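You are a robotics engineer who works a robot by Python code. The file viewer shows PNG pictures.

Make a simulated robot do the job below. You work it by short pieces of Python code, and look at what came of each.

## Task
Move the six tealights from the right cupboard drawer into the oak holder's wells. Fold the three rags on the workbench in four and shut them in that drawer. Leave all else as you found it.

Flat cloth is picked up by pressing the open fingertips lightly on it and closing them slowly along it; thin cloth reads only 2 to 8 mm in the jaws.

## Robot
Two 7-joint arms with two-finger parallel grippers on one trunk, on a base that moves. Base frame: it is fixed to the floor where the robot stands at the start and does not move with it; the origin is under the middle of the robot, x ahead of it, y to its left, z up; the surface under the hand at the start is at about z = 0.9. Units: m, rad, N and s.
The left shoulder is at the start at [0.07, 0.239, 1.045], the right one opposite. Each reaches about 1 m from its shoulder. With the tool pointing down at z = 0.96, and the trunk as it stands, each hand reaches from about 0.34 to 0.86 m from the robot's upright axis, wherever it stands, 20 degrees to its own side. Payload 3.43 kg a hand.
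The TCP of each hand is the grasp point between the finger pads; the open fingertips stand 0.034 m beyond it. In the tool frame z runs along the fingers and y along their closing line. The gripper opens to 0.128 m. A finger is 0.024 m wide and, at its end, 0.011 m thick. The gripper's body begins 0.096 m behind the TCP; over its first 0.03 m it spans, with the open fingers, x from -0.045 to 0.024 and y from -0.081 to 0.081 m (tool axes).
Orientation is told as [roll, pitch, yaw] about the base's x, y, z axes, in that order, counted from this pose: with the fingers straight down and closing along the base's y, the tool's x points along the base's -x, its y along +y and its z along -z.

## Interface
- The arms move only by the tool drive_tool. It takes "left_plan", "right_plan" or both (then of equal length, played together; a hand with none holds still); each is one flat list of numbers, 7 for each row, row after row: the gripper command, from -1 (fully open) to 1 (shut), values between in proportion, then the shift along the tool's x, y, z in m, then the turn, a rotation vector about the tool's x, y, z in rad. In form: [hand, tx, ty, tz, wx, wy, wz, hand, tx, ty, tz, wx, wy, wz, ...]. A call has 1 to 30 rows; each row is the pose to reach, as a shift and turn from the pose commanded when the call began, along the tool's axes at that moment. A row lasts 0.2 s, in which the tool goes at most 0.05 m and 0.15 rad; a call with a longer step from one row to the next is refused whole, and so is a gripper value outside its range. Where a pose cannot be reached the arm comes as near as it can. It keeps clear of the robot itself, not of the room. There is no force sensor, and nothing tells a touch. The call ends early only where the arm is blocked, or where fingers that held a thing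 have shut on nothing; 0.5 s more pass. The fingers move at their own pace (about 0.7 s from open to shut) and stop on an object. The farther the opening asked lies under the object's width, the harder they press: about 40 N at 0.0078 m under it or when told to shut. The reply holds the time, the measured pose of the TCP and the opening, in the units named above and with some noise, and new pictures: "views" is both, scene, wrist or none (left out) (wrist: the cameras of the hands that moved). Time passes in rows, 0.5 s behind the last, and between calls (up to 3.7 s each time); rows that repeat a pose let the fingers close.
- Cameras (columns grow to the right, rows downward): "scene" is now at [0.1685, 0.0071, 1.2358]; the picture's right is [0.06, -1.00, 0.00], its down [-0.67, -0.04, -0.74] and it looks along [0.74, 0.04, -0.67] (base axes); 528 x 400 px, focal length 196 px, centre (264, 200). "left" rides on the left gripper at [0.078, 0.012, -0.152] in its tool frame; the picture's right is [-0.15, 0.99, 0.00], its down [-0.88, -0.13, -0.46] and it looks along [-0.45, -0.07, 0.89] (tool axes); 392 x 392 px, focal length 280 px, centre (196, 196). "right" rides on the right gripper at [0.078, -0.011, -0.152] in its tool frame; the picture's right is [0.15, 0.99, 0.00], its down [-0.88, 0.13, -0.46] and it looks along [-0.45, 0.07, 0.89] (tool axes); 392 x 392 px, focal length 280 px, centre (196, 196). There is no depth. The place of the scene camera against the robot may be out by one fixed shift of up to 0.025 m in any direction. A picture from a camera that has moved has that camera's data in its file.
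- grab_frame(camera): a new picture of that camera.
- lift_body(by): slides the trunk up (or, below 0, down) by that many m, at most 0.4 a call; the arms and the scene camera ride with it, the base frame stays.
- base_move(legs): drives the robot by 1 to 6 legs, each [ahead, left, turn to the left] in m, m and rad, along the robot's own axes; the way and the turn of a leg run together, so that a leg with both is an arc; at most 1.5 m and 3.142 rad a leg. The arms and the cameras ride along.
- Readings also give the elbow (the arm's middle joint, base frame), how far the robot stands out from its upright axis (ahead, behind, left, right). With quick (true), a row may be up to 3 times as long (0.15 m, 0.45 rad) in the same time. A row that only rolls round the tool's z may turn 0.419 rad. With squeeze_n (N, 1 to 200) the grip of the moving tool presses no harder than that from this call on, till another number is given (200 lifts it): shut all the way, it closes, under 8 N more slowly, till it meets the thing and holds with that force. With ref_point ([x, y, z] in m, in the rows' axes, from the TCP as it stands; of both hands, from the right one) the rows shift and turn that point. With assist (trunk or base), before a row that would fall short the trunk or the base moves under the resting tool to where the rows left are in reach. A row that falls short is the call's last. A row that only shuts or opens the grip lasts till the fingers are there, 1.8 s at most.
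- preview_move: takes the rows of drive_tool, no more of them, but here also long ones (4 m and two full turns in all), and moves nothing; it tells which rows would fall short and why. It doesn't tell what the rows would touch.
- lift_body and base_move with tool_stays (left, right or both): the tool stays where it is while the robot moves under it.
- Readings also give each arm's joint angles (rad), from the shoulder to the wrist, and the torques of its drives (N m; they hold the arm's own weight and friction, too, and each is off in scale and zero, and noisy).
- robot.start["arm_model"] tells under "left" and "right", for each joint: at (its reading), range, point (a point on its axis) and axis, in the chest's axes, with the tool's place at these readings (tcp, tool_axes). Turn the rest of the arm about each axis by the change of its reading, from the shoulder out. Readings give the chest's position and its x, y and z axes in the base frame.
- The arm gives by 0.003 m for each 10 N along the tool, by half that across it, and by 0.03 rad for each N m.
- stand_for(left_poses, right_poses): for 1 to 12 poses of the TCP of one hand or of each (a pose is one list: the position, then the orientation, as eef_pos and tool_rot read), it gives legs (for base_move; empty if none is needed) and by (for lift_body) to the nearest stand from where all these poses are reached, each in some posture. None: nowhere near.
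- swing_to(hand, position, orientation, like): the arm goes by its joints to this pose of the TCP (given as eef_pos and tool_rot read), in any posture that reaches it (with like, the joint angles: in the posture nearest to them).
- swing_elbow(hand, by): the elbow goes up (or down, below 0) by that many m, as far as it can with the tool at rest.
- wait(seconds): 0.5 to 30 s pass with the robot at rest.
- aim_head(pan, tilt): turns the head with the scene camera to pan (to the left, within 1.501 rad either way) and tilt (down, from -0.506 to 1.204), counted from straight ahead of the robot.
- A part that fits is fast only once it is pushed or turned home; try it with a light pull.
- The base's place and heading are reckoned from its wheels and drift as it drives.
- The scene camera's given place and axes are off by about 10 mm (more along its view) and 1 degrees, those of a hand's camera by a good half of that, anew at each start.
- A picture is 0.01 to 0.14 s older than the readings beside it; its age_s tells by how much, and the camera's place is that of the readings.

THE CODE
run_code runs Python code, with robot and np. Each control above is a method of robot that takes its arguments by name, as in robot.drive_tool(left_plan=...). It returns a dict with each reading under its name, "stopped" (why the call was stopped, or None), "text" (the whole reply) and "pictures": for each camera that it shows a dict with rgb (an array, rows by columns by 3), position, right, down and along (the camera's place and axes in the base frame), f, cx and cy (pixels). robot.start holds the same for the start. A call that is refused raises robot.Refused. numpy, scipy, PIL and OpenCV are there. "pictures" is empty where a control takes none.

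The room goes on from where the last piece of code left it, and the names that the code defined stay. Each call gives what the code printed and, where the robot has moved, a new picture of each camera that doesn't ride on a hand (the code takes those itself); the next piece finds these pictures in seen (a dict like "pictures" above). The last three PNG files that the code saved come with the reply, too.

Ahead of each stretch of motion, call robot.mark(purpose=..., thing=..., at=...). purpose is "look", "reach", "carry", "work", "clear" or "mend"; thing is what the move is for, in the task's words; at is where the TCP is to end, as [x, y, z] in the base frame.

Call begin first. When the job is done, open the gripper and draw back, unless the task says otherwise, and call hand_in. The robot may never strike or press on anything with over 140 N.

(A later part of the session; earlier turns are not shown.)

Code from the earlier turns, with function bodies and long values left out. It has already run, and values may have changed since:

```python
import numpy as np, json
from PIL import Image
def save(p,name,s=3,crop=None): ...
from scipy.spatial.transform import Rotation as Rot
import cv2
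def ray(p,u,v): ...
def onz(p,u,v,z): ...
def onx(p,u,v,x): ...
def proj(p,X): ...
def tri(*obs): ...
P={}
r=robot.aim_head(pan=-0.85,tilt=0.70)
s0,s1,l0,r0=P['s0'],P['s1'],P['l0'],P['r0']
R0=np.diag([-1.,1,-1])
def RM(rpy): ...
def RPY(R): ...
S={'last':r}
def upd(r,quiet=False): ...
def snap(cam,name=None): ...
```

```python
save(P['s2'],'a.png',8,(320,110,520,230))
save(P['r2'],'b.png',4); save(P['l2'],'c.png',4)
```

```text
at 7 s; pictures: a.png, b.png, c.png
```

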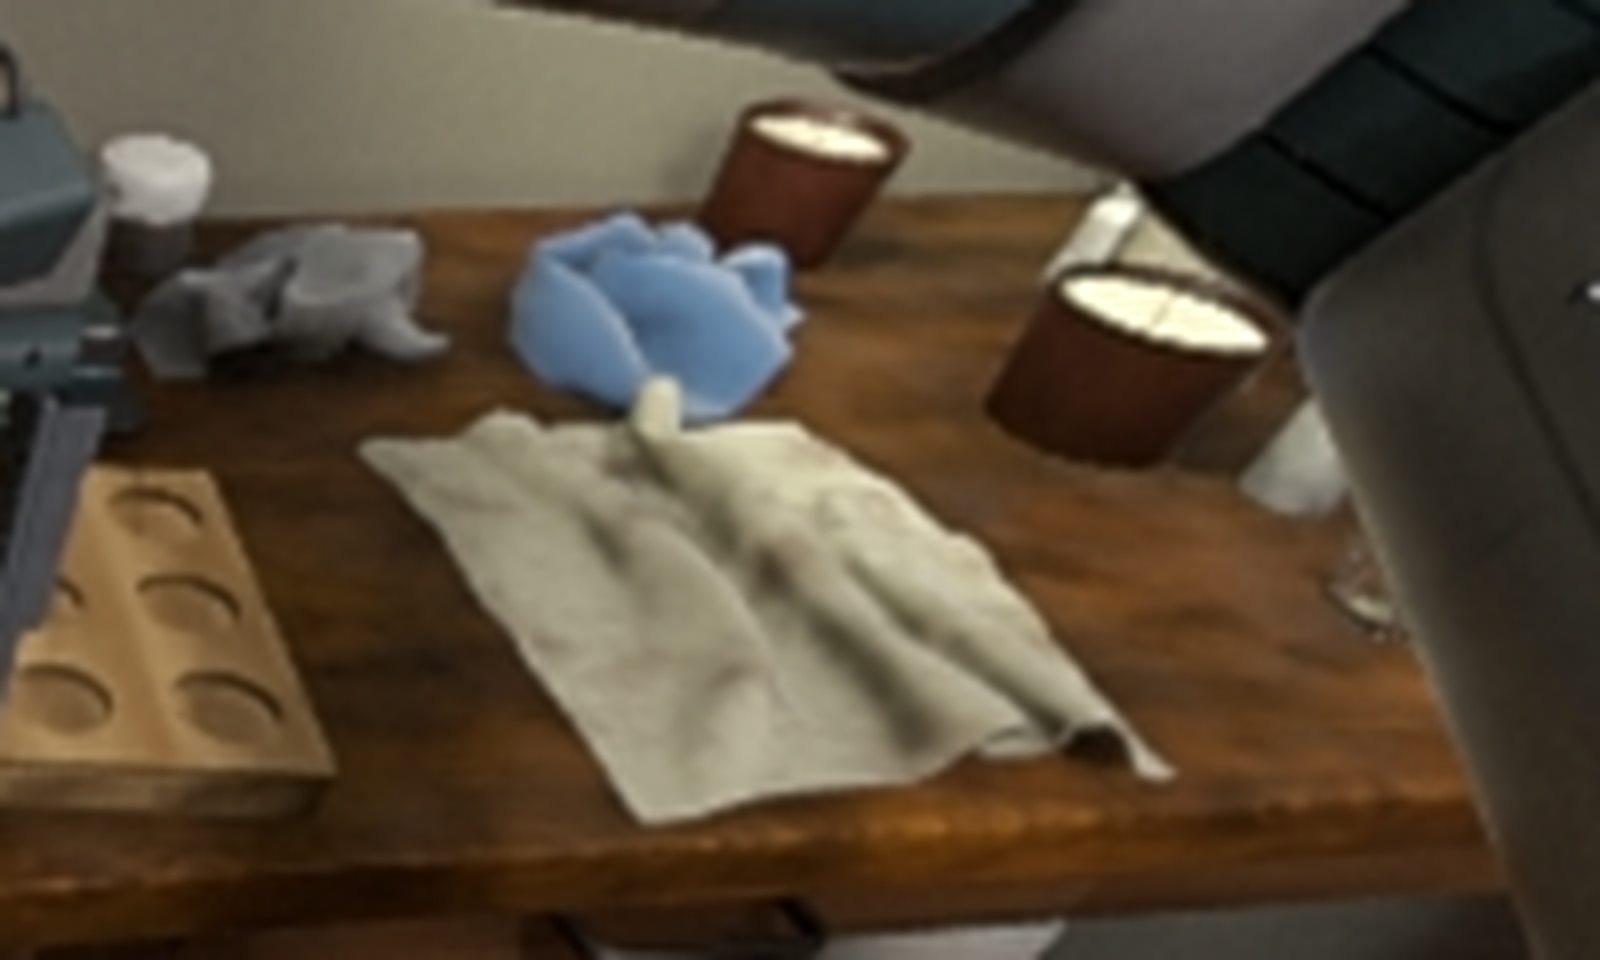

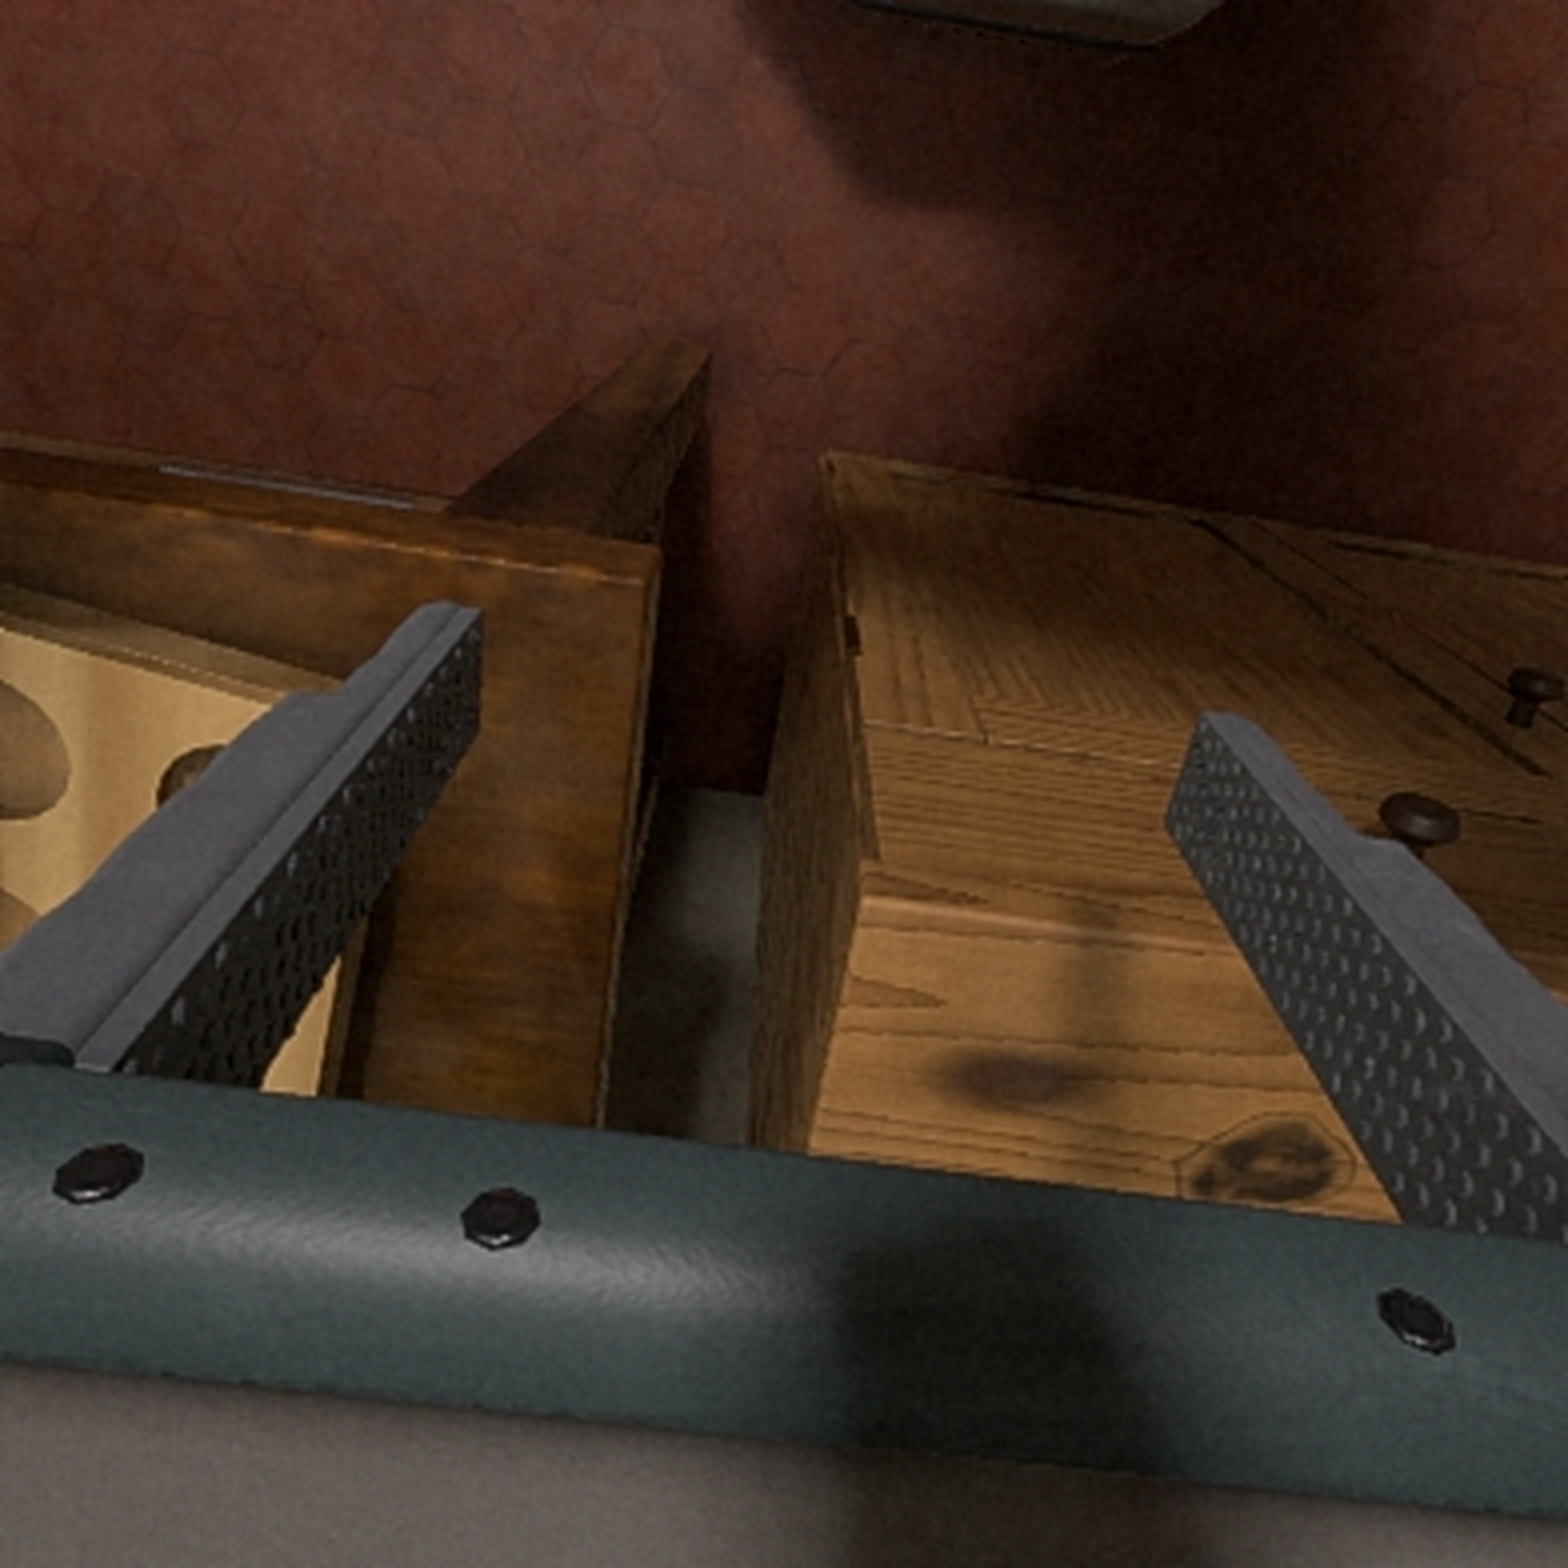

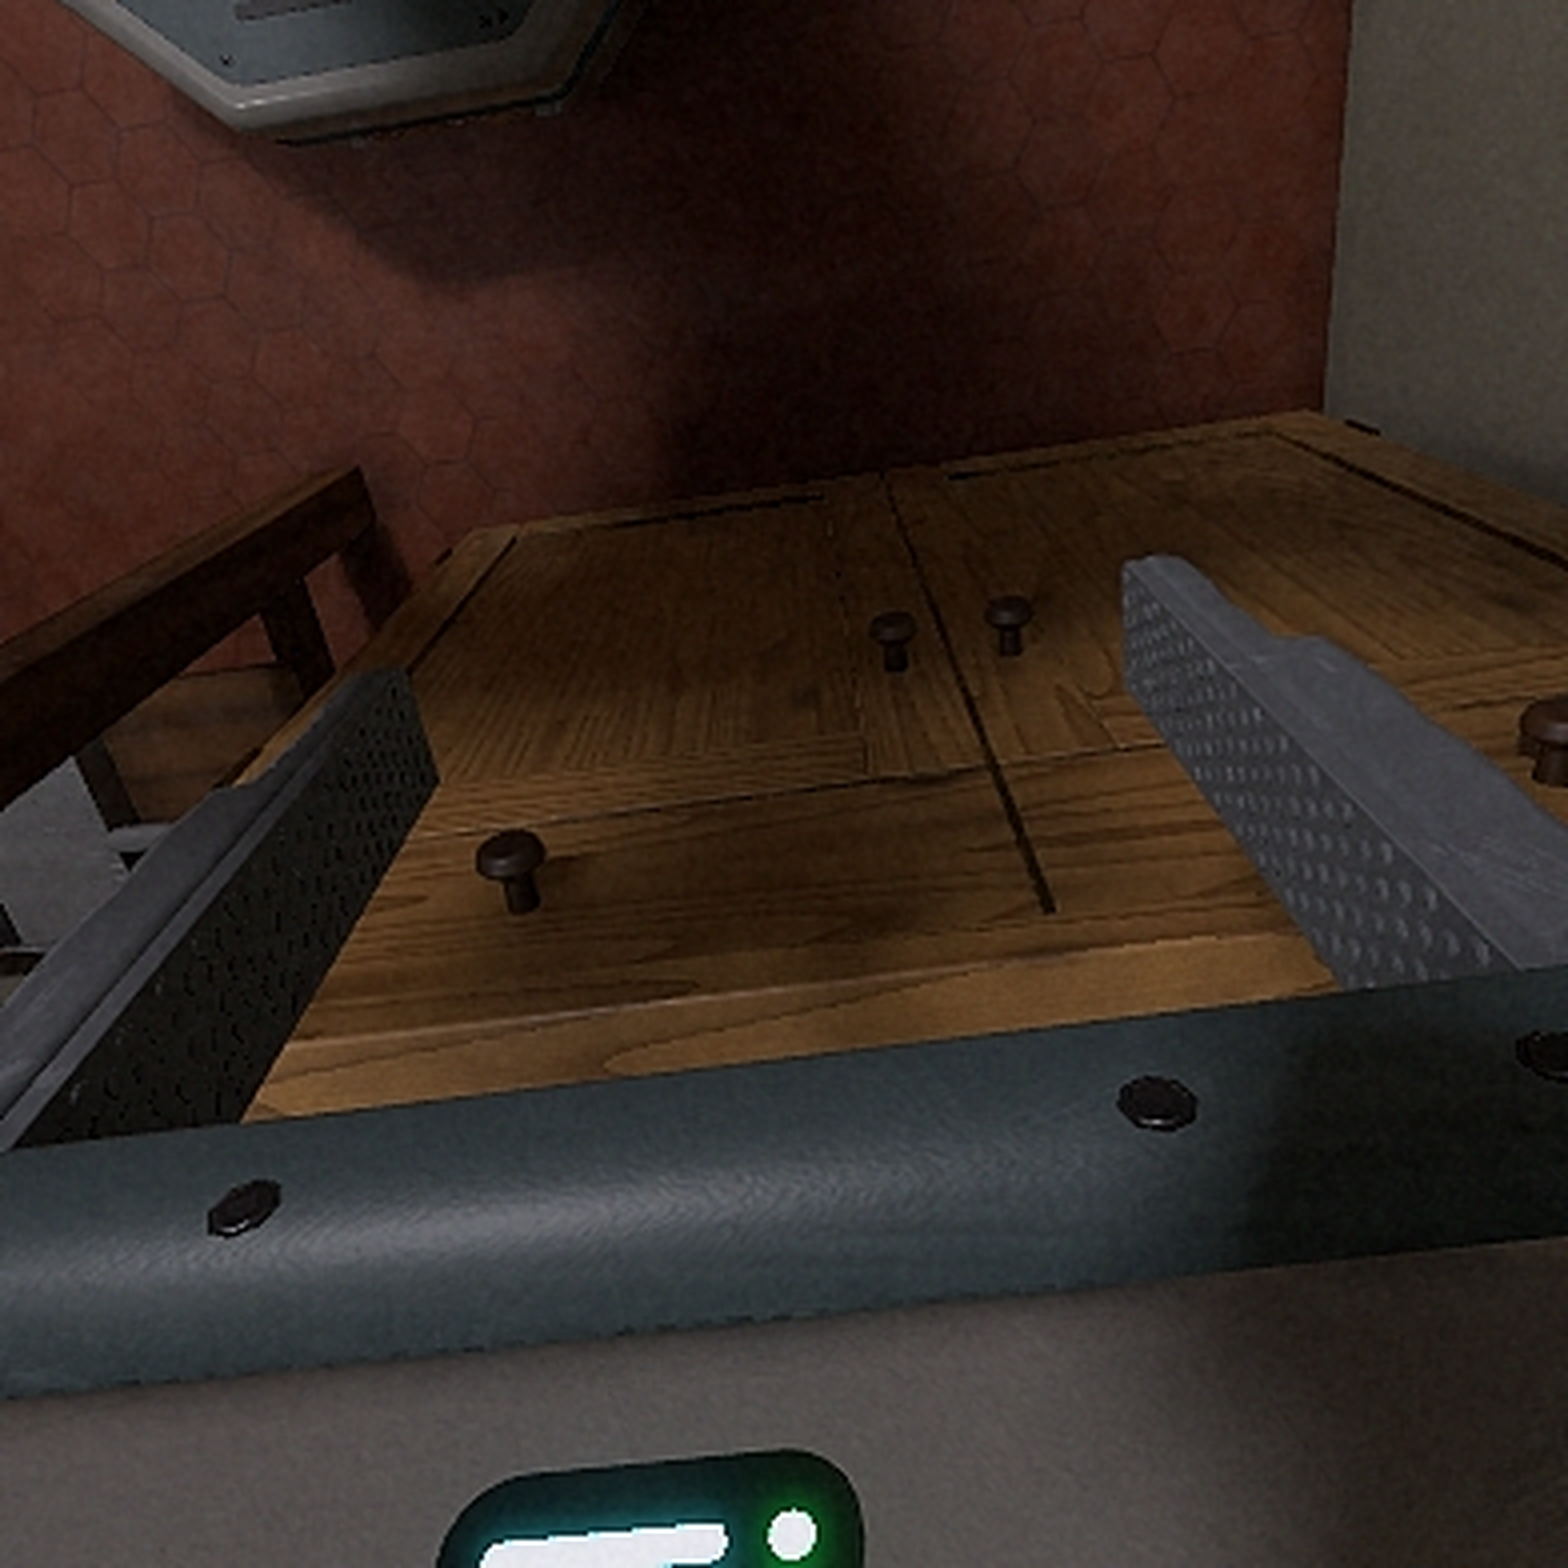

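```python
from scipy.optimize import least_squares
OBS={
'knob':[('s0',130+799/8,190+617/8),('l0',205/6,40+312/6),('l2',511/4,855/4),('r2',1420/4,820/4),('s2',616/3,686/3),('s1',152/3,1168/3)],
'dkR':[('s0',130+426/8,190+819/8),('l0',397/2,133/2),('l2',893/4,630/4),('r2',1535/4,686/4),('s2',512/3,797/3)],
'dkL':[('s0',130+272/8,190+797/8),('l0',474/2,126/2),('l2',1008/4,613/4),('s2',461/3,800/3)],
'T_knot':[('s0',130+1378/8,190+288/8),('r0',600/2,208/2),('r2',1015/4,1080/4),('s1',355/3,803/3)],
'T_big':[('s0',130+1060/8,190+195/8),('r2',1265/4,1165/4),('s2',668/3,566/3),('s1',163/3,873/3)],
'corner':[('s0',130+1622/8,190+505/8),('r2',860/4,905/4),('s2',813/3,612/3),('s1',500/3,812/3)],
'bcorner':[('s0',350+281/8,130+1410/8),('r2',645/4,582/4),('s2',899/3,668/3),('s1',675/3,822/3)],
'T_g1':[('r0',550/2,105/2),('r2',945/4,1000/4),('s0',130+1495/8,190+385/8)],
'T_g2':[('l0',87/2,291/2),('l2',603/4,1065/4),('s0',130+628/8,190+302/8)],
'F_cb':[('r2',822/4,455/4),('s0',865/3,1028/3),('s2',790/3,908/3)],
'F_leg':[('r2',711/4,350/4),('l2',358/4,466/4),('s0',940/3,1103/3),('s2',858/3,945/3)],
'gap':[('l2',1050/4,912/4),('s0',130+130/8,190+372/8),('s2',408/3,650/3)],
'H_nr':[('s0',350+1325/8,130+1382/8),('s2',320+335/8,110+770/8),('s1',847/3,634/3)],
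'H_fr':[('s0',350+900/8,130+665/8),('s2',320+210/8,110+470/8),('s1',722/3,519/3)],
}
FOBS=[('r2','right',(0.012,-0.064,0.034),482/4,612/4),('r2','right',(-0.012,-0.064,0.034),479/4,733/4),('r2','right',(0.012,0.064,0.034),1203/4,716/4),('r2','right',(-0.012,0.064,0.034),1167/4,824/4),
('l2','left',(0.012,-0.064,0.034),409/4,672/4),('l2','left',(-0.012,-0.064,0.034),438/4,780/4),('l2','left',(0.012,0.064,0.034),1124/4,566/4),('l2','left',(-0.012,0.064,0.034),1126/4,688/4),
('s0','left',(0.012,0.0695,0.034),383/3,630/3),('s0','left',(0.012,-0.0695,0.034),130+472/8,190+195/8),('s0','right',(0.012,0.0695,0.034),130+1315/8,190+145/8),('s0','right',(0.012,-0.0695,0.034),350+42/8,130+655/8),
('s1','right',(0.012,0.0695,0.034),290/3,766/3),('s1','right',(0.012,-0.0695,0.034),503/3,651/3),
('s2','left',(0.012,-0.0695,0.034),445/3,681/3),('s2','right',(0.012,0.0695,0.034),778/3,618/3),('s2','right',(0.012,-0.0695,0.034),952/3,610/3)]
CAL={'scene':np.zeros(9),'left':np.zeros(6),'right':np.zeros(6)}
def corr(p,cal=None,st=None):
    c=(cal or CAL)[p['cam']]
    A=np.array([p['right'],p['down'],p['along']]).T
    u,_,vt=np.linalg.svd(A);A=u@vt
    o=np.array(p['position'])+A@c[:3]; A=A@Rot.from_rotvec(c[3:6]).as_matrix()
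    b=p['state']['robot x, y, heading']
    if len(c)>6: o=o+Rot.from_euler('z',b[2]).apply(c[6:9])
    if st is not None:
        Q=Rot.from_euler('z',st[2]).as_matrix(); cb=np.array([b[0],b[1],0])
        o=Q@(o-cb)+cb+[st[0],st[1],0];A=Q@A
    q=dict(p);q.update(position=o,right=A[:,0],down=A[:,1],along=A[:,2]);return q
STN={k:0 for k in('s0','s1','l0','r0','s1b','l1','r1')}   # station 0; all others: the present station
def bundle(ref=1,verbose=True,nst=2):
    names=list(OBS)
    X0=np.array([tri(*[(corr(P[k]),u,v) for k,u,v in OBS[n]])[0] for n in names])
    def unpack(x):
        cal={'scene':x[:9],'left':x[9:15],'right':x[15:21]}
        st=x[21:21+3*nst].reshape(nst,3); k=21+3*nst
        return cal,st,x[k:k+3],x[k+3:].reshape(-1,3)
    def res(x,det=False):
        cal,st,nu,X=unpack(x);out=[];C={};D=[]
        for n,Xi in zip(names,X):
            for k,u,v in OBS[n]:
                if k not in C: C[k]=corr(P[k],cal,st[STN.get(k,ref)])
                e=proj(C[k],Xi)-[u,v];out+=list(e/0.7);D.append((n,k,e.round(1)))
            if n.startswith('F_'): out.append(Xi[2]/0.003)
            if n.startswith('T_'): out.append((Xi[2]-nu[2])/0.0005)
        for k,h,t,u,v in FOBS:
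            s=P[k]['state'];t=np.array(t)+[np.sign(t[0])*nu[0],0,nu[1]]
            Xi=np.array(s[h+'_eef_pos'])+RM(s[h+'_tool_rot'])@t
            e=proj(corr(P[k],cal),Xi)-[u,v];out+=list(e/0.7);D.append(('fing',k,e.round(1)))
        out+=list(cal['scene']/[.01,.01,.015,.017,.017,.017,.012,.012,.012])
        for h in('left','right'): out+=list(cal[h]/[.006,.006,.008,.01,.01,.01])
        for i in range(nst): out+=list(st[i]/([1e-5]*3 if i==ref else [.006,.006,.008]))
        out+=[nu[0]/0.002,nu[1]/0.001]
        return D if det else np.array(out)
    x0=np.r_[CAL['scene'],CAL['left'],CAL['right'],np.zeros(3*nst),0,0,0.9,X0.ravel()]
    o=least_squares(res,x0,loss='soft_l1',x_scale=0.01)
    cal,st,nu,X=unpack(o.x);CAL.update({k:v.copy() for k,v in cal.items()})
    print('cost',o.cost,'n',len(o.fun));print(CAL,st,nu)
    if verbose:
        for n,Xi in zip(names,X):print(n,Xi)
        print([d for d in res(o.x,True) if np.abs(d[2]).max()>1.2])
    return dict(zip(names,X)),st
PT,ST=bundle()
```

```text
cost 33.17397159679857 n 175
{'scene': array([ 0.0009, -0.0031,  0.0125, -0.0116, -0.0117, -0.0223, -0.0118, -0.0013, -0.0007]), 'left': array([ 0.0014,  0.0026, -0.0012, -0.007 ,  0.0073, -0.0013]), 'right': array([-0.0075, -0.0053, -0.0006,  0.0019, -0.0107, -0.0039])} [[ 0.0015  0.0004  0.0001]
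 [-0.     -0.     -0.    ]] [-0.0007  0.      0.8968]
knob [0.3956 0.0994 0.8021]
dkR [0.4071 0.2722 0.5969]
dkL [0.4102 0.336  0.5986]
T_knot [ 0.4519 -0.0594  0.8968]
T_big [0.4818 0.0304 0.8967]
corner [ 0.3946 -0.1153  0.89  ]
bcorner [ 0.3016 -0.1818  0.8934]
T_g1 [ 0.4242 -0.085   0.8967]
T_g2 [0.4301 0.1425 0.8969]
F_cb [ 0.4299 -0.1072  0.0002]
F_leg [ 0.34   -0.227   0.0001]
gap [0.4303 0.3023 0.8524]
H_nr [ 0.3112 -0.3619  0.9222]
H_fr [ 0.5004 -0.407   0.9212]
[('T_knot', 's1', array([ 1.3, -0.1])), ('T_big', 's1', array([0.3, 1.3])), ('corner', 's1', array([-2., -2.])), ('bcorner', 's1', array([-1.5,  1.2])), ('gap', 's2', array([0.8, 1.3])), ('fing', 's0', array([-1.5, -0.1]))]
at 7 s; pictures: none, as the robot has not moved
```

```python
from scipy.spatial.transform import Slerp
HD=-0.057
EX=np.array([np.cos(HD),np.sin(HD),0]);EY=np.array([-np.sin(HD),np.cos(HD),0]);EZ=np.array([0,0,1.])
def G(w): return float(np.clip(1-2*w/0.128,-1,1))
GR={'left':-1.0,'right':-1.0}
CMD={}
def pose(h):
    l=S['last'];return np.array(l[h+'_eef_pos']),RM(l[h+'_tool_rot'])
def W(p=None,R=None,g=None,n=None,v=0.045,sm=True): return dict(p=p,R=R,g=g,n=n,v=v,sm=sm)
def nrows(p0,Ra,w):
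    p1=p0 if w['p'] is None else np.array(w['p'],float);Rb=Ra if w['R'] is None else w['R']
    a=Rot.from_matrix(Ra.T@Rb).magnitude()
    return max(w['n'] or 1,int(np.ceil(np.linalg.norm(p1-p0)/(0.049 if w['n'] else w['v'])-1e-6)),int(np.ceil(a/0.145))),p1,Rb
def build(h,ws,start=None):
    p0,Ra=start if start is not None else pose(h); g=GR[h]
    ps=[p0];Rs=[Ra];gs=[g];fl=[False]
    for w in ws:
        n,p1,Rb=nrows(p0,Ra,w); g1=g if w['g'] is None else w['g']
        rv=Rot.from_matrix(Ra.T@Rb).as_rotvec()
        for i in range(1,n+1):
            t=i/n;ps.append(p0+(p1-p0)*t);Rs.append(Ra@Rot.from_rotvec(rv*t).as_matrix());gs.append(g+(g1-g)*t);fl.append(w['sm'] or i<n)
        p0,Ra,g=p1,Rb,g1
    ps=np.array(ps);q=ps.copy()
    for i in range(1,len(ps)-1):
        if fl[i] and np.linalg.norm(ps[i]-ps[i-1])>1e-6 and np.linalg.norm(ps[i]-ps[i+1])>1e-6: q[i]=0.2*ps[i-1]+0.6*ps[i]+0.2*ps[i+1]
    return list(q),Rs,gs
def rows(path,i0=0,i1=None):
    ps,Rs,gs=path;out=[]
    for i in range(i0+1,(i1 or len(ps)-1)+1):
        out+=[float(np.clip(gs[i],-1,1))]+list(Rs[i0].T@(ps[i]-ps[i0]))+list(Rot.from_matrix(Rs[i0].T@Rs[i]).as_rotvec())
    return [float(x) for x in out]
def go(left=None,right=None,cmd=False,preview=False,quiet=False,**kw):
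    paths={}
    for h,ws in(('left',left),('right',right)):
        if ws is not None: paths[h]=ws if isinstance(ws,tuple) else build(h,ws,CMD[h] if cmd else None)
    N=max(len(p[0]) for p in paths.values())
    for h,p in paths.items():
        for a in p:
            while len(a)<N:a.append(a[-1])
    if preview:
        idx=list(range(N)) if N<=31 else sorted(set(np.round(np.linspace(0,N-1,31)).astype(int)))
        r=robot.preview_move(**{h+'_plan':rows(tuple([a[i] for i in idx] for a in p)) for h,p in paths.items()})
        print('rows',N-1,r['text']);return r
    i0=0
    while i0<N-1:
        i1=min(N-1,i0+30)
        r=robot.drive_tool(**{h+'_plan':rows(p,i0,i1) for h,p in paths.items()},**kw)
        for h,p in paths.items(): GR[h]=p[2][i1];CMD[h]=(p[0][i1],p[1][i1])
        i0=i1
        if r['stopped']: print('STOPPED',r['text']);break
    upd(r,quiet)
    t=r['text'].split('time_s')[0].strip()
    if t and not r['stopped']: print('TEXT:',t)
    return r
def ori(yaw=0,pitch=0,roll=0): return Rot.from_euler('z',yaw).as_matrix()@RM([roll,pitch,0])
knob=PT['knob']
Rk=ori(HD,-0.45)
gk=knob-Rk[:,2]*0.019
pre=gk-Rk[:,2]*0.05-EX*0.015
print(gk,pre)
wl=[W([0.24,0.42,1.04],n=6)]
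wr=[W(pre+[-0.03,0,0.06],Rk,G(0.07)),W(pre),W(gk),W(gk-EX*0.24)]
go(left=wl,right=wr,preview=True)
```

```text
[0.3873 0.0999 0.8192] [0.3506 0.102  0.8643]
rows 16 every row is in reach
at 7 s; pictures: scene
```

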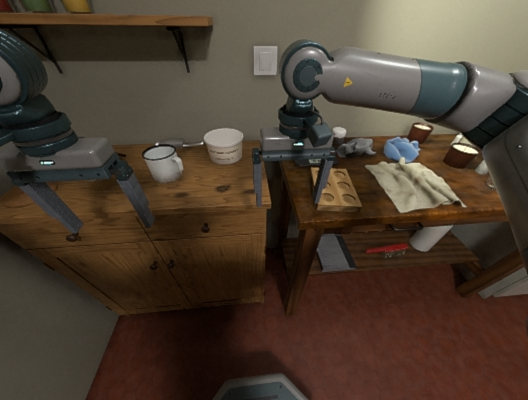

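```python
def overlay(p,pts,name,s=3,crop=None,lines=()):
    im=Image.fromarray(np.asarray(p['rgb']).astype(np.uint8));x0=y0=0
    if crop: im=im.crop(crop);x0,y0=crop[:2]
    im=np.array(im.resize((int(im.width*s),int(im.height*s)),Image.LANCZOS));c=corr(p)
    f=lambda X:tuple(int(round(a)) for a in (proj(c,X)-[x0,y0])*s)
    for X in pts: cv2.drawMarker(im,f(X),(0,255,0),cv2.MARKER_CROSS,12,1)
    for L in lines:
        for a,b in zip(L[:-1],L[1:]): cv2.line(im,f(a),f(b),(0,255,255),1,cv2.LINE_AA)
    Image.fromarray(im).save(name)
robot.mark(purpose='reach',thing='right cupboard drawer knob',at=[float(a) for a in gk])
go(left=wl,right=[W(pre+[-0.03,0,0.06],Rk,G(0.07)),W(pre,v=0.035)])
overlay(snap('right','r3'),[knob],'a.png',3); snap('left','l3'); save(snap('scene','s3'),'b.png',2)
```

```text
t 10.2 stopped None | base [-0.2092, 0.0053, -0.055] chest z 1.1258
  left [0.2397, 0.4194, 1.041] [-0.002, 0.002, -0.056] gap 0.128 q [1.873, 1.36, -1.442, 2.149, 1.864, -1.887, 0.84] elb [0.013, 0.645, 1.166]
  right [0.3498, 0.1012, 0.8655] [0.0, -0.447, -0.058] gap 0.0701 q [1.627, -0.01, -1.754, 1.824, -1.998, 1.508, -1.255] elb [0.278, -0.225, 1.144]
at 10 s; pictures: scene, a.png, b.png
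```

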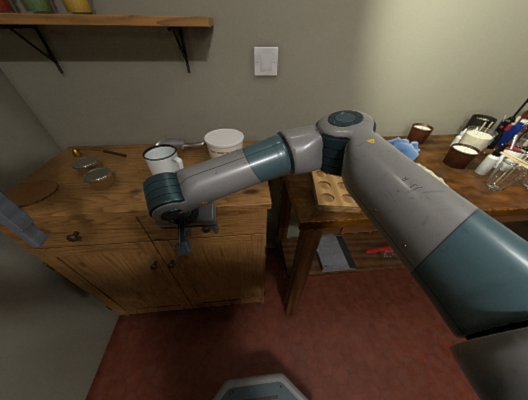

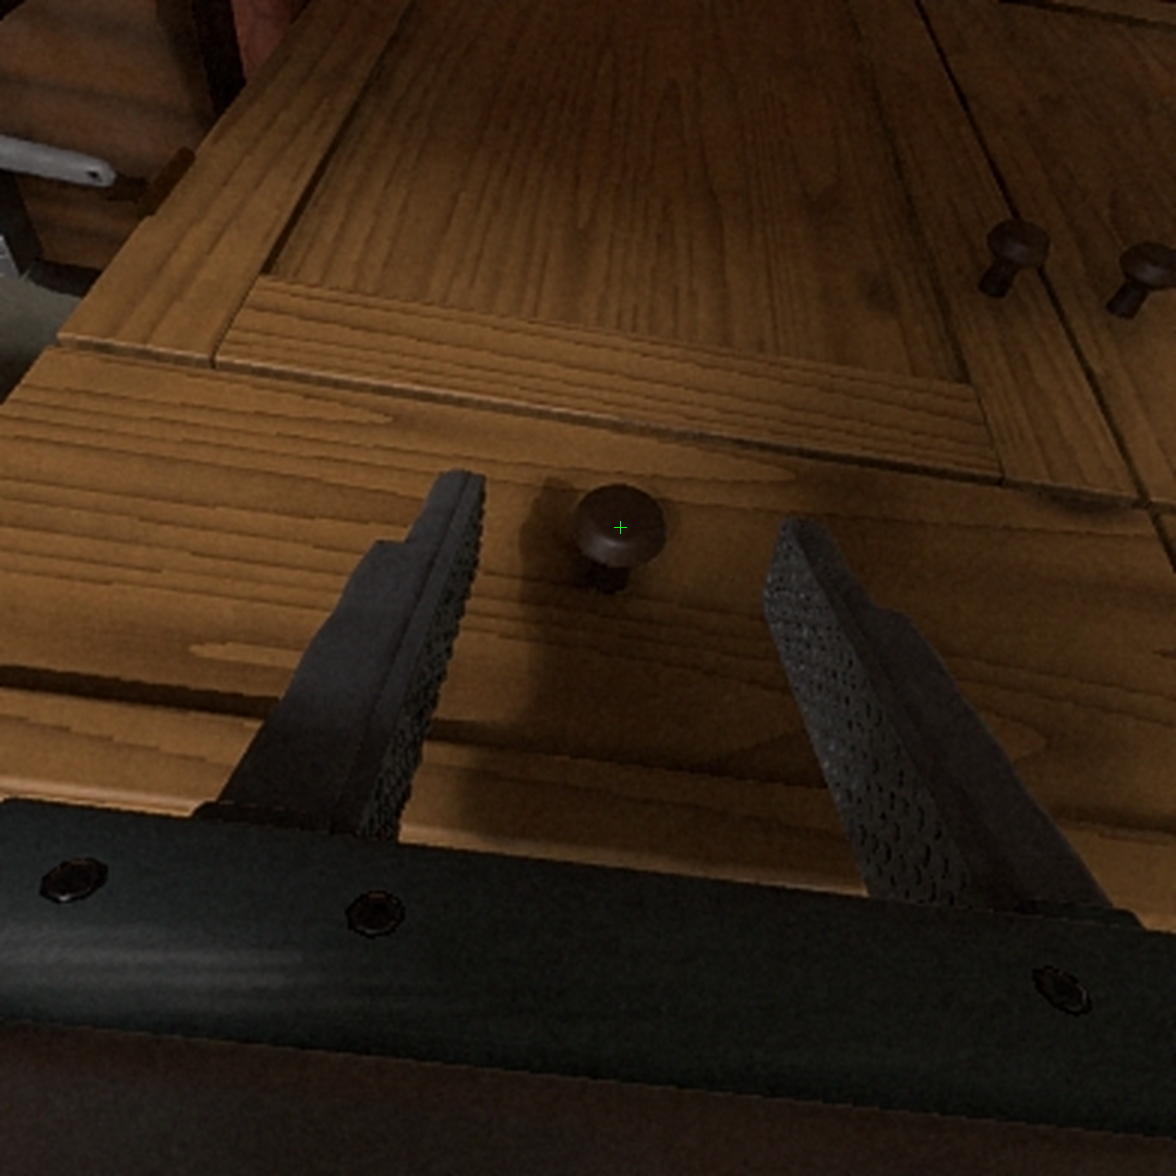

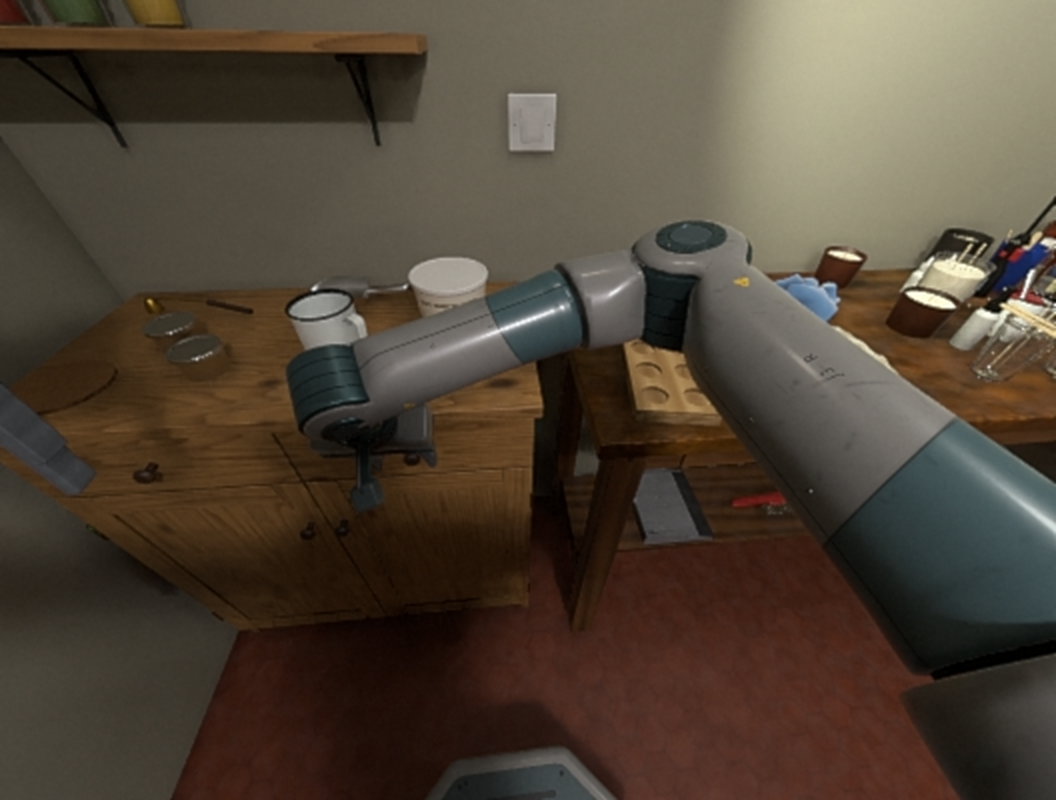

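```python
go(right=[W(gk,Rk,G(0.055),v=0.025,sm=False),W(g=1,n=1)])
overlay(snap('right','r4'),[knob],'a.png',2)
gap=S['last']['right_finger_gap']
if 0.018<gap<0.036:
    robot.mark(purpose='work',thing='right cupboard drawer',at=[float(a) for a in gk-EX*0.18])
    go(right=[W(gk-EX*0.02,n=2),W(gk-EX*0.16,v=0.024),W(gk-EX*0.18,n=2)],cmd=True)
    print(S['last']['right_joint torques'])
    save(snap('right','r5'),'b.png',2); save(snap('scene','s5'),'c.png',3);snap('left','l5')
```

```text
t 12.1 stopped None | base [-0.2092, 0.0053, -0.055] chest z 1.1258
  left [0.2398, 0.4195, 1.041] [-0.002, 0.002, -0.056] gap 0.128 q [1.873, 1.361, -1.442, 2.149, 1.864, -1.887, 0.84] elb [0.013, 0.645, 1.166]
  right [0.3874, 0.1001, 0.8194] [0.004, -0.452, -0.059] gap 0.0282 q [1.562, -0.012, -1.812, 1.702, -2.068, 1.419, -1.33] elb [0.278, -0.225, 1.115]
t 14.7 stopped None | base [-0.2092, 0.0053, -0.055] chest z 1.1259
  left [0.2398, 0.4197, 1.0409] [-0.002, 0.002, -0.056] gap 0.128 q [1.873, 1.36, -1.442, 2.149, 1.864, -1.887, 0.841] elb [0.014, 0.645, 1.166]
  right [0.2079, 0.1112, 0.8195] [0.009, -0.457, -0.066] gap 0.0282 q [1.532, -0.143, -1.822, 2.108, -2.084, 1.676, -0.846] elb [0.272, -0.169, 1.102]
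[15.59, -3.55, 9.17, 3.15, 1.1, 0.77, 0.28]
at 15 s; pictures: scene, a.png, b.png, c.png
```

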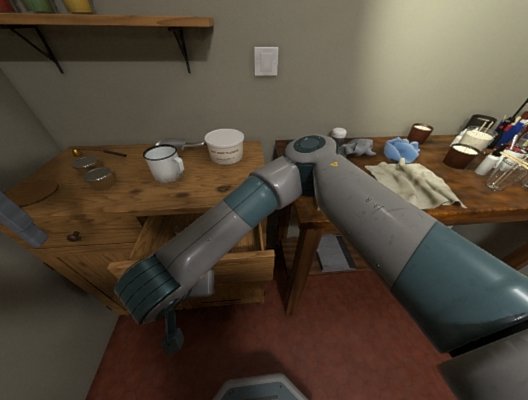

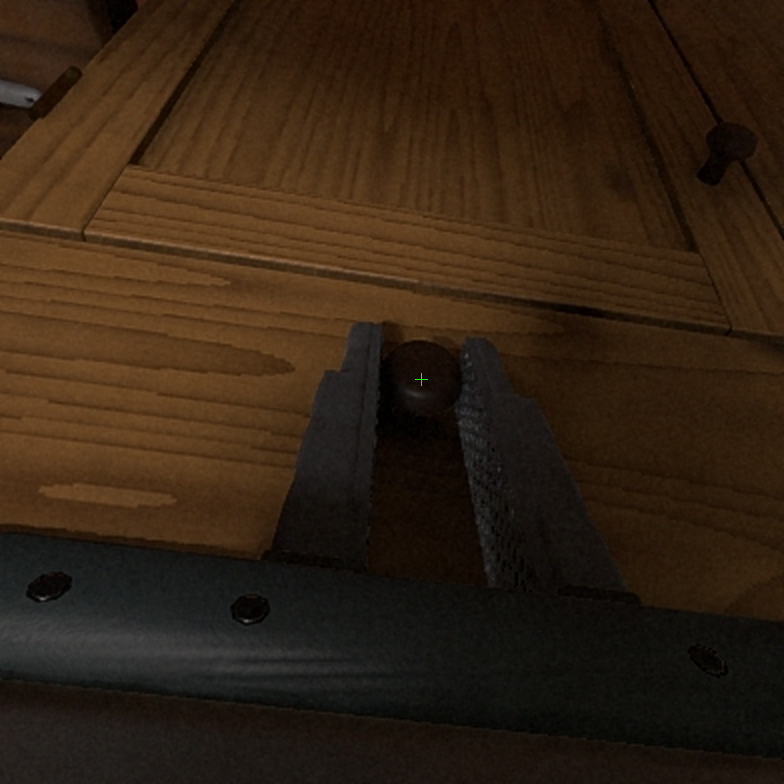

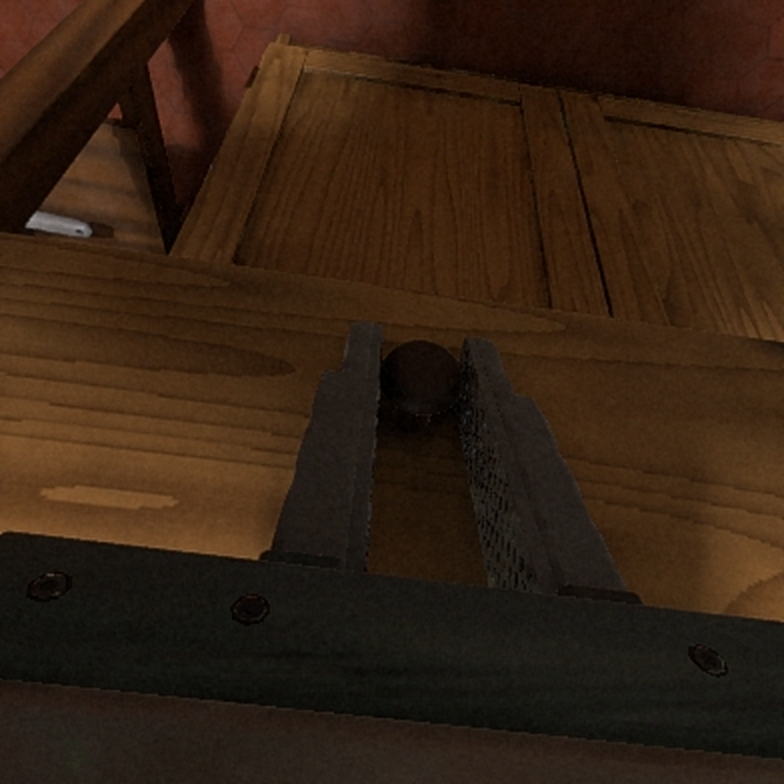

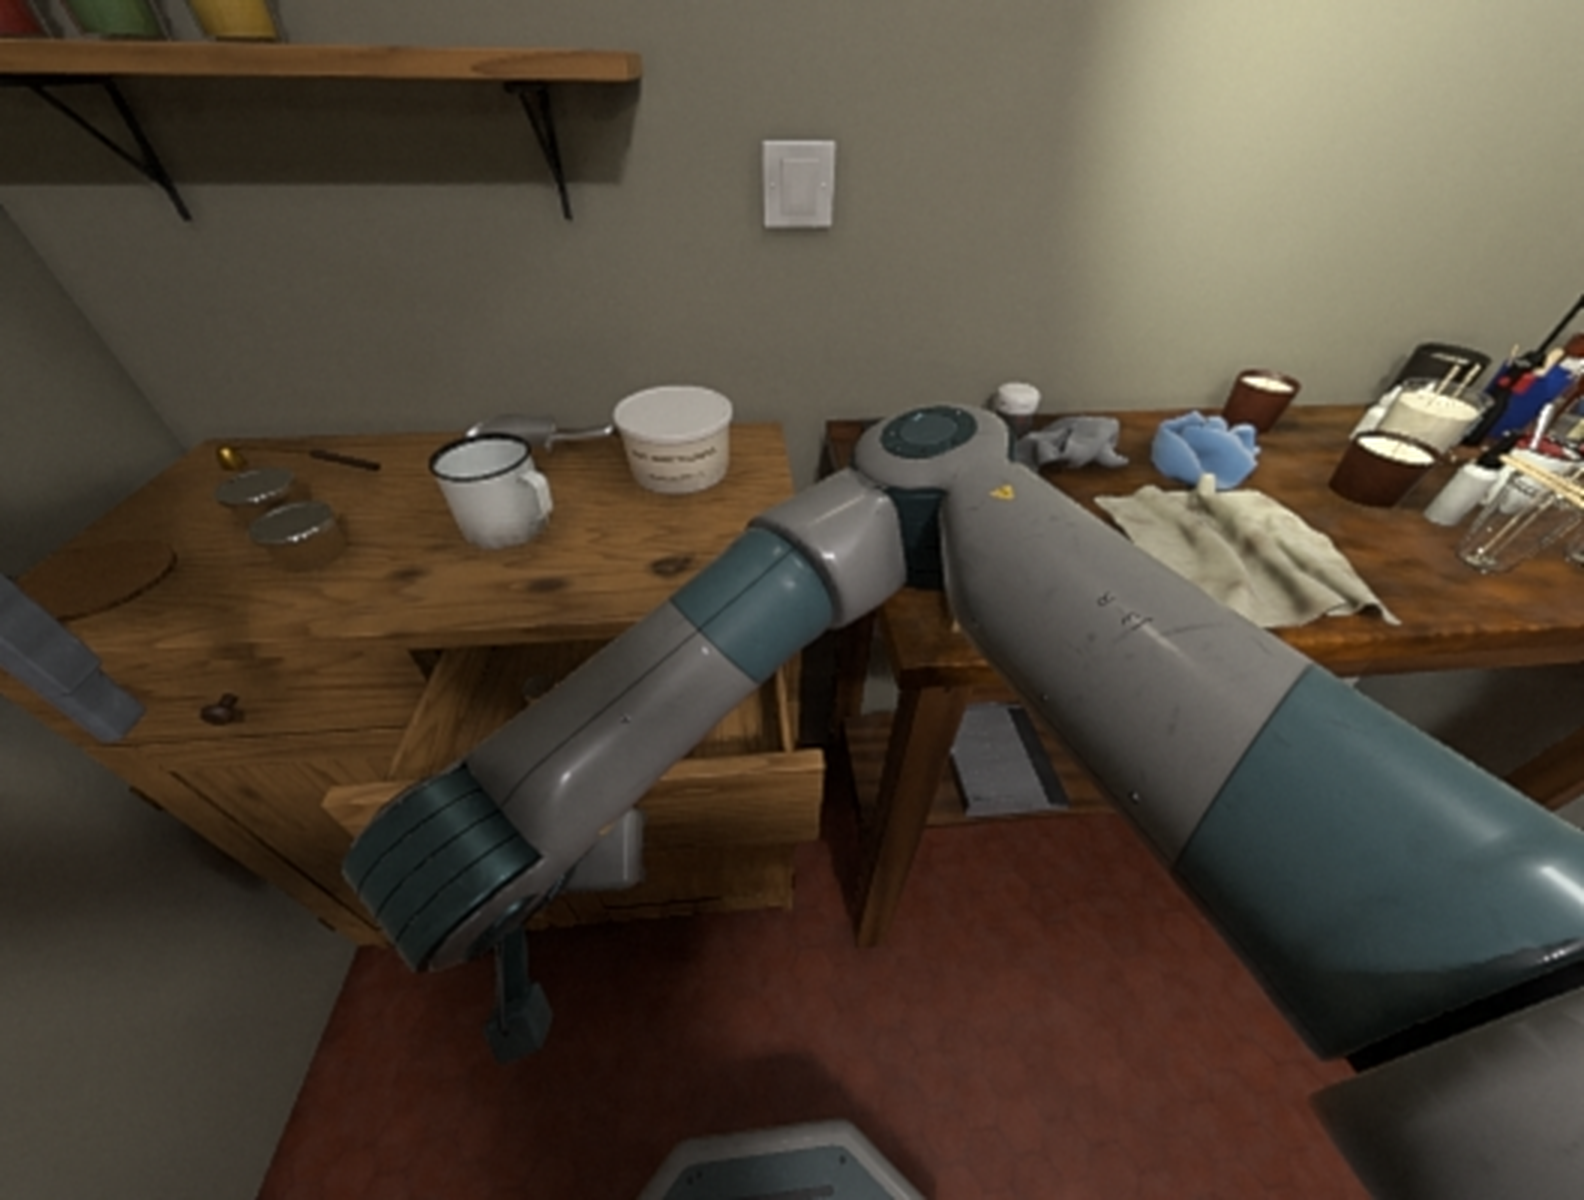

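```python
save(P['l5'],'a.png',3); save(P['s5'],'b.png',8,(100,190,290,290))
c=corr(P['s5'])
print(onz(c,537/3,688/3,0.775), onz(c,780/3,424/3,0.897), onz(c,205/3,440/3,0.897), onz(c,828/3,422/3,0.897),onz(c,1350/3,405/3,0.897))
```

```text
[0.4331 0.1993 0.775 ] [ 0.8145 -0.1382  0.897 ] [0.8717 0.6993 0.897 ] [ 0.8116 -0.2139  0.897 ] [ 0.7601 -1.105   0.897 ]
at 15 s; pictures: a.png, b.png
```

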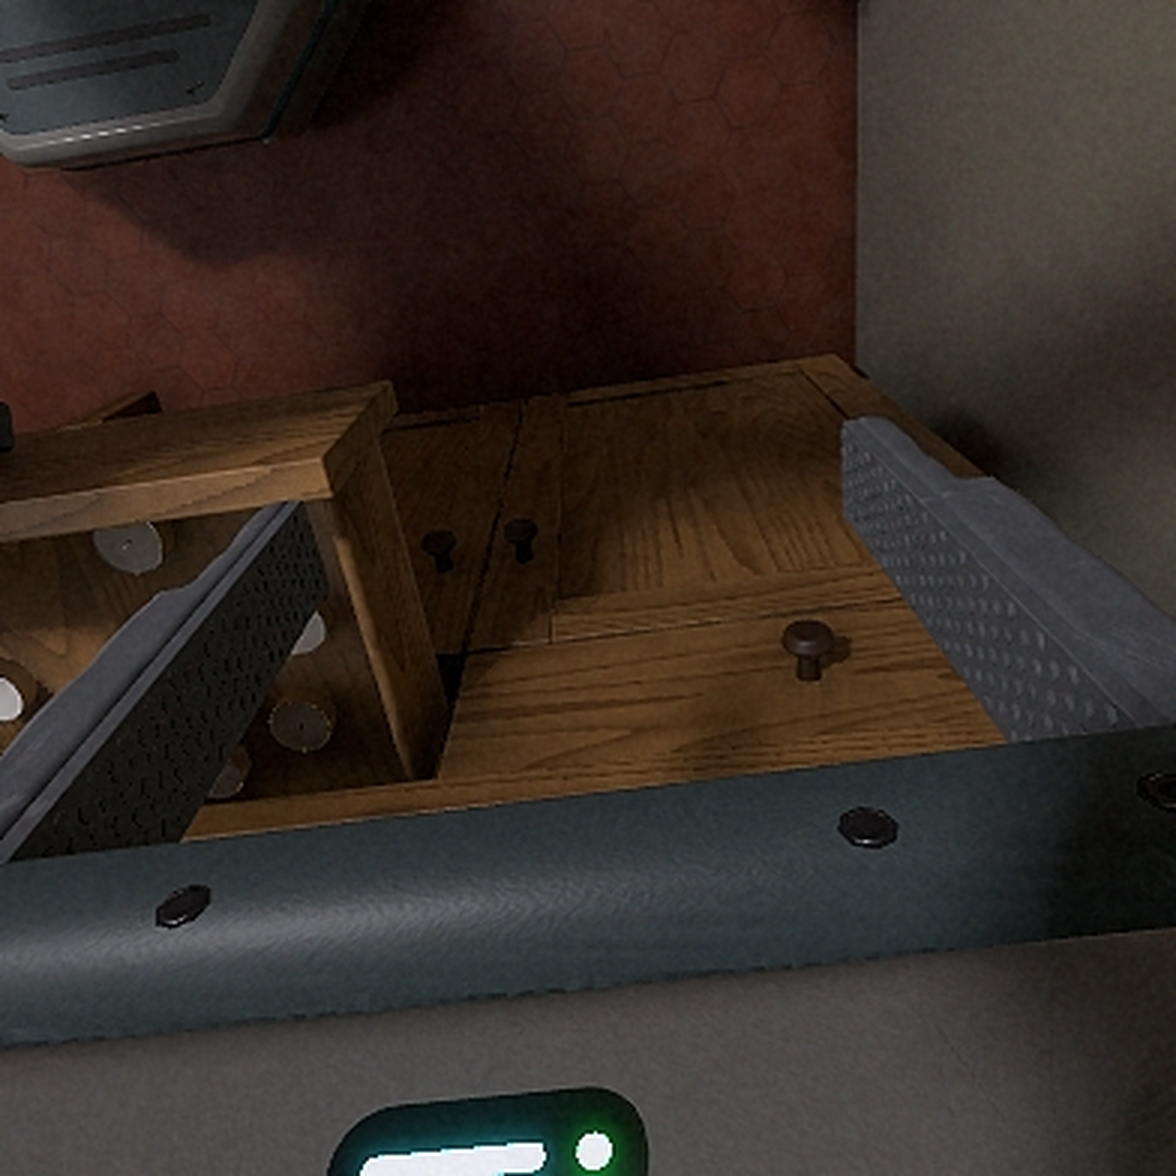

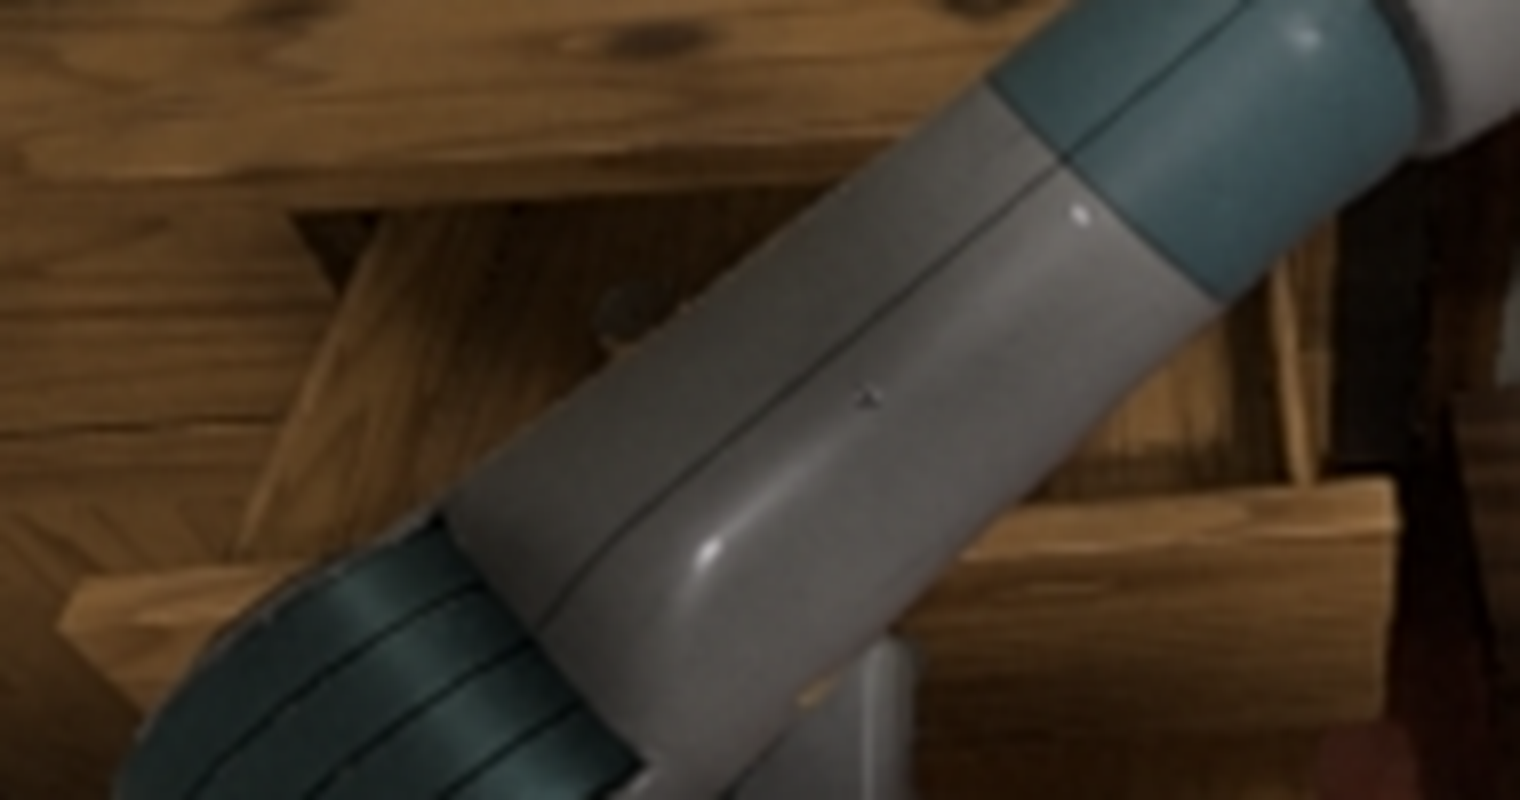

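```python
ws=[W(gk-EX*0.25,v=0.018),W(gk-EX*0.27,n=2)]
r=go(right=ws,cmd=True,preview=True)
if 'every row is in reach' in r['text']:
    robot.mark(purpose='work',thing='right cupboard drawer',at=[float(a) for a in gk-EX*0.27])
    go(right=ws,cmd=True)
    print(S['last']['right_joint torques'],CMD['right'][0])
    save(snap('right','r6'),'a.png',2); save(snap('scene','s6'),'b.png',3);save(snap('left','l6'),'c.png',3)
```

```text
rows 6 every row is in reach
t 16.3 stopped None | base [-0.2092, 0.0053, -0.055] chest z 1.1237
  left [0.2396, 0.4199, 1.0408] [-0.002, 0.002, -0.056] gap 0.128 q [1.876, 1.356, -1.44, 2.145, 1.869, -1.89, 0.841] elb [0.015, 0.644, 1.165]
  right [0.1183, 0.1167, 0.8195] [0.009, -0.456, -0.068] gap 0.0282 q [1.541, -0.3, -1.848, 2.236, -2.019, 1.761, -0.572] elb [0.256, -0.104, 1.103]
[14.23, -3.24, 7.61, 3.48, 1.63, 0.4, 0.26] [0.1177 0.1153 0.8192]
at 16 s; pictures: scene, a.png, b.png, c.png
```

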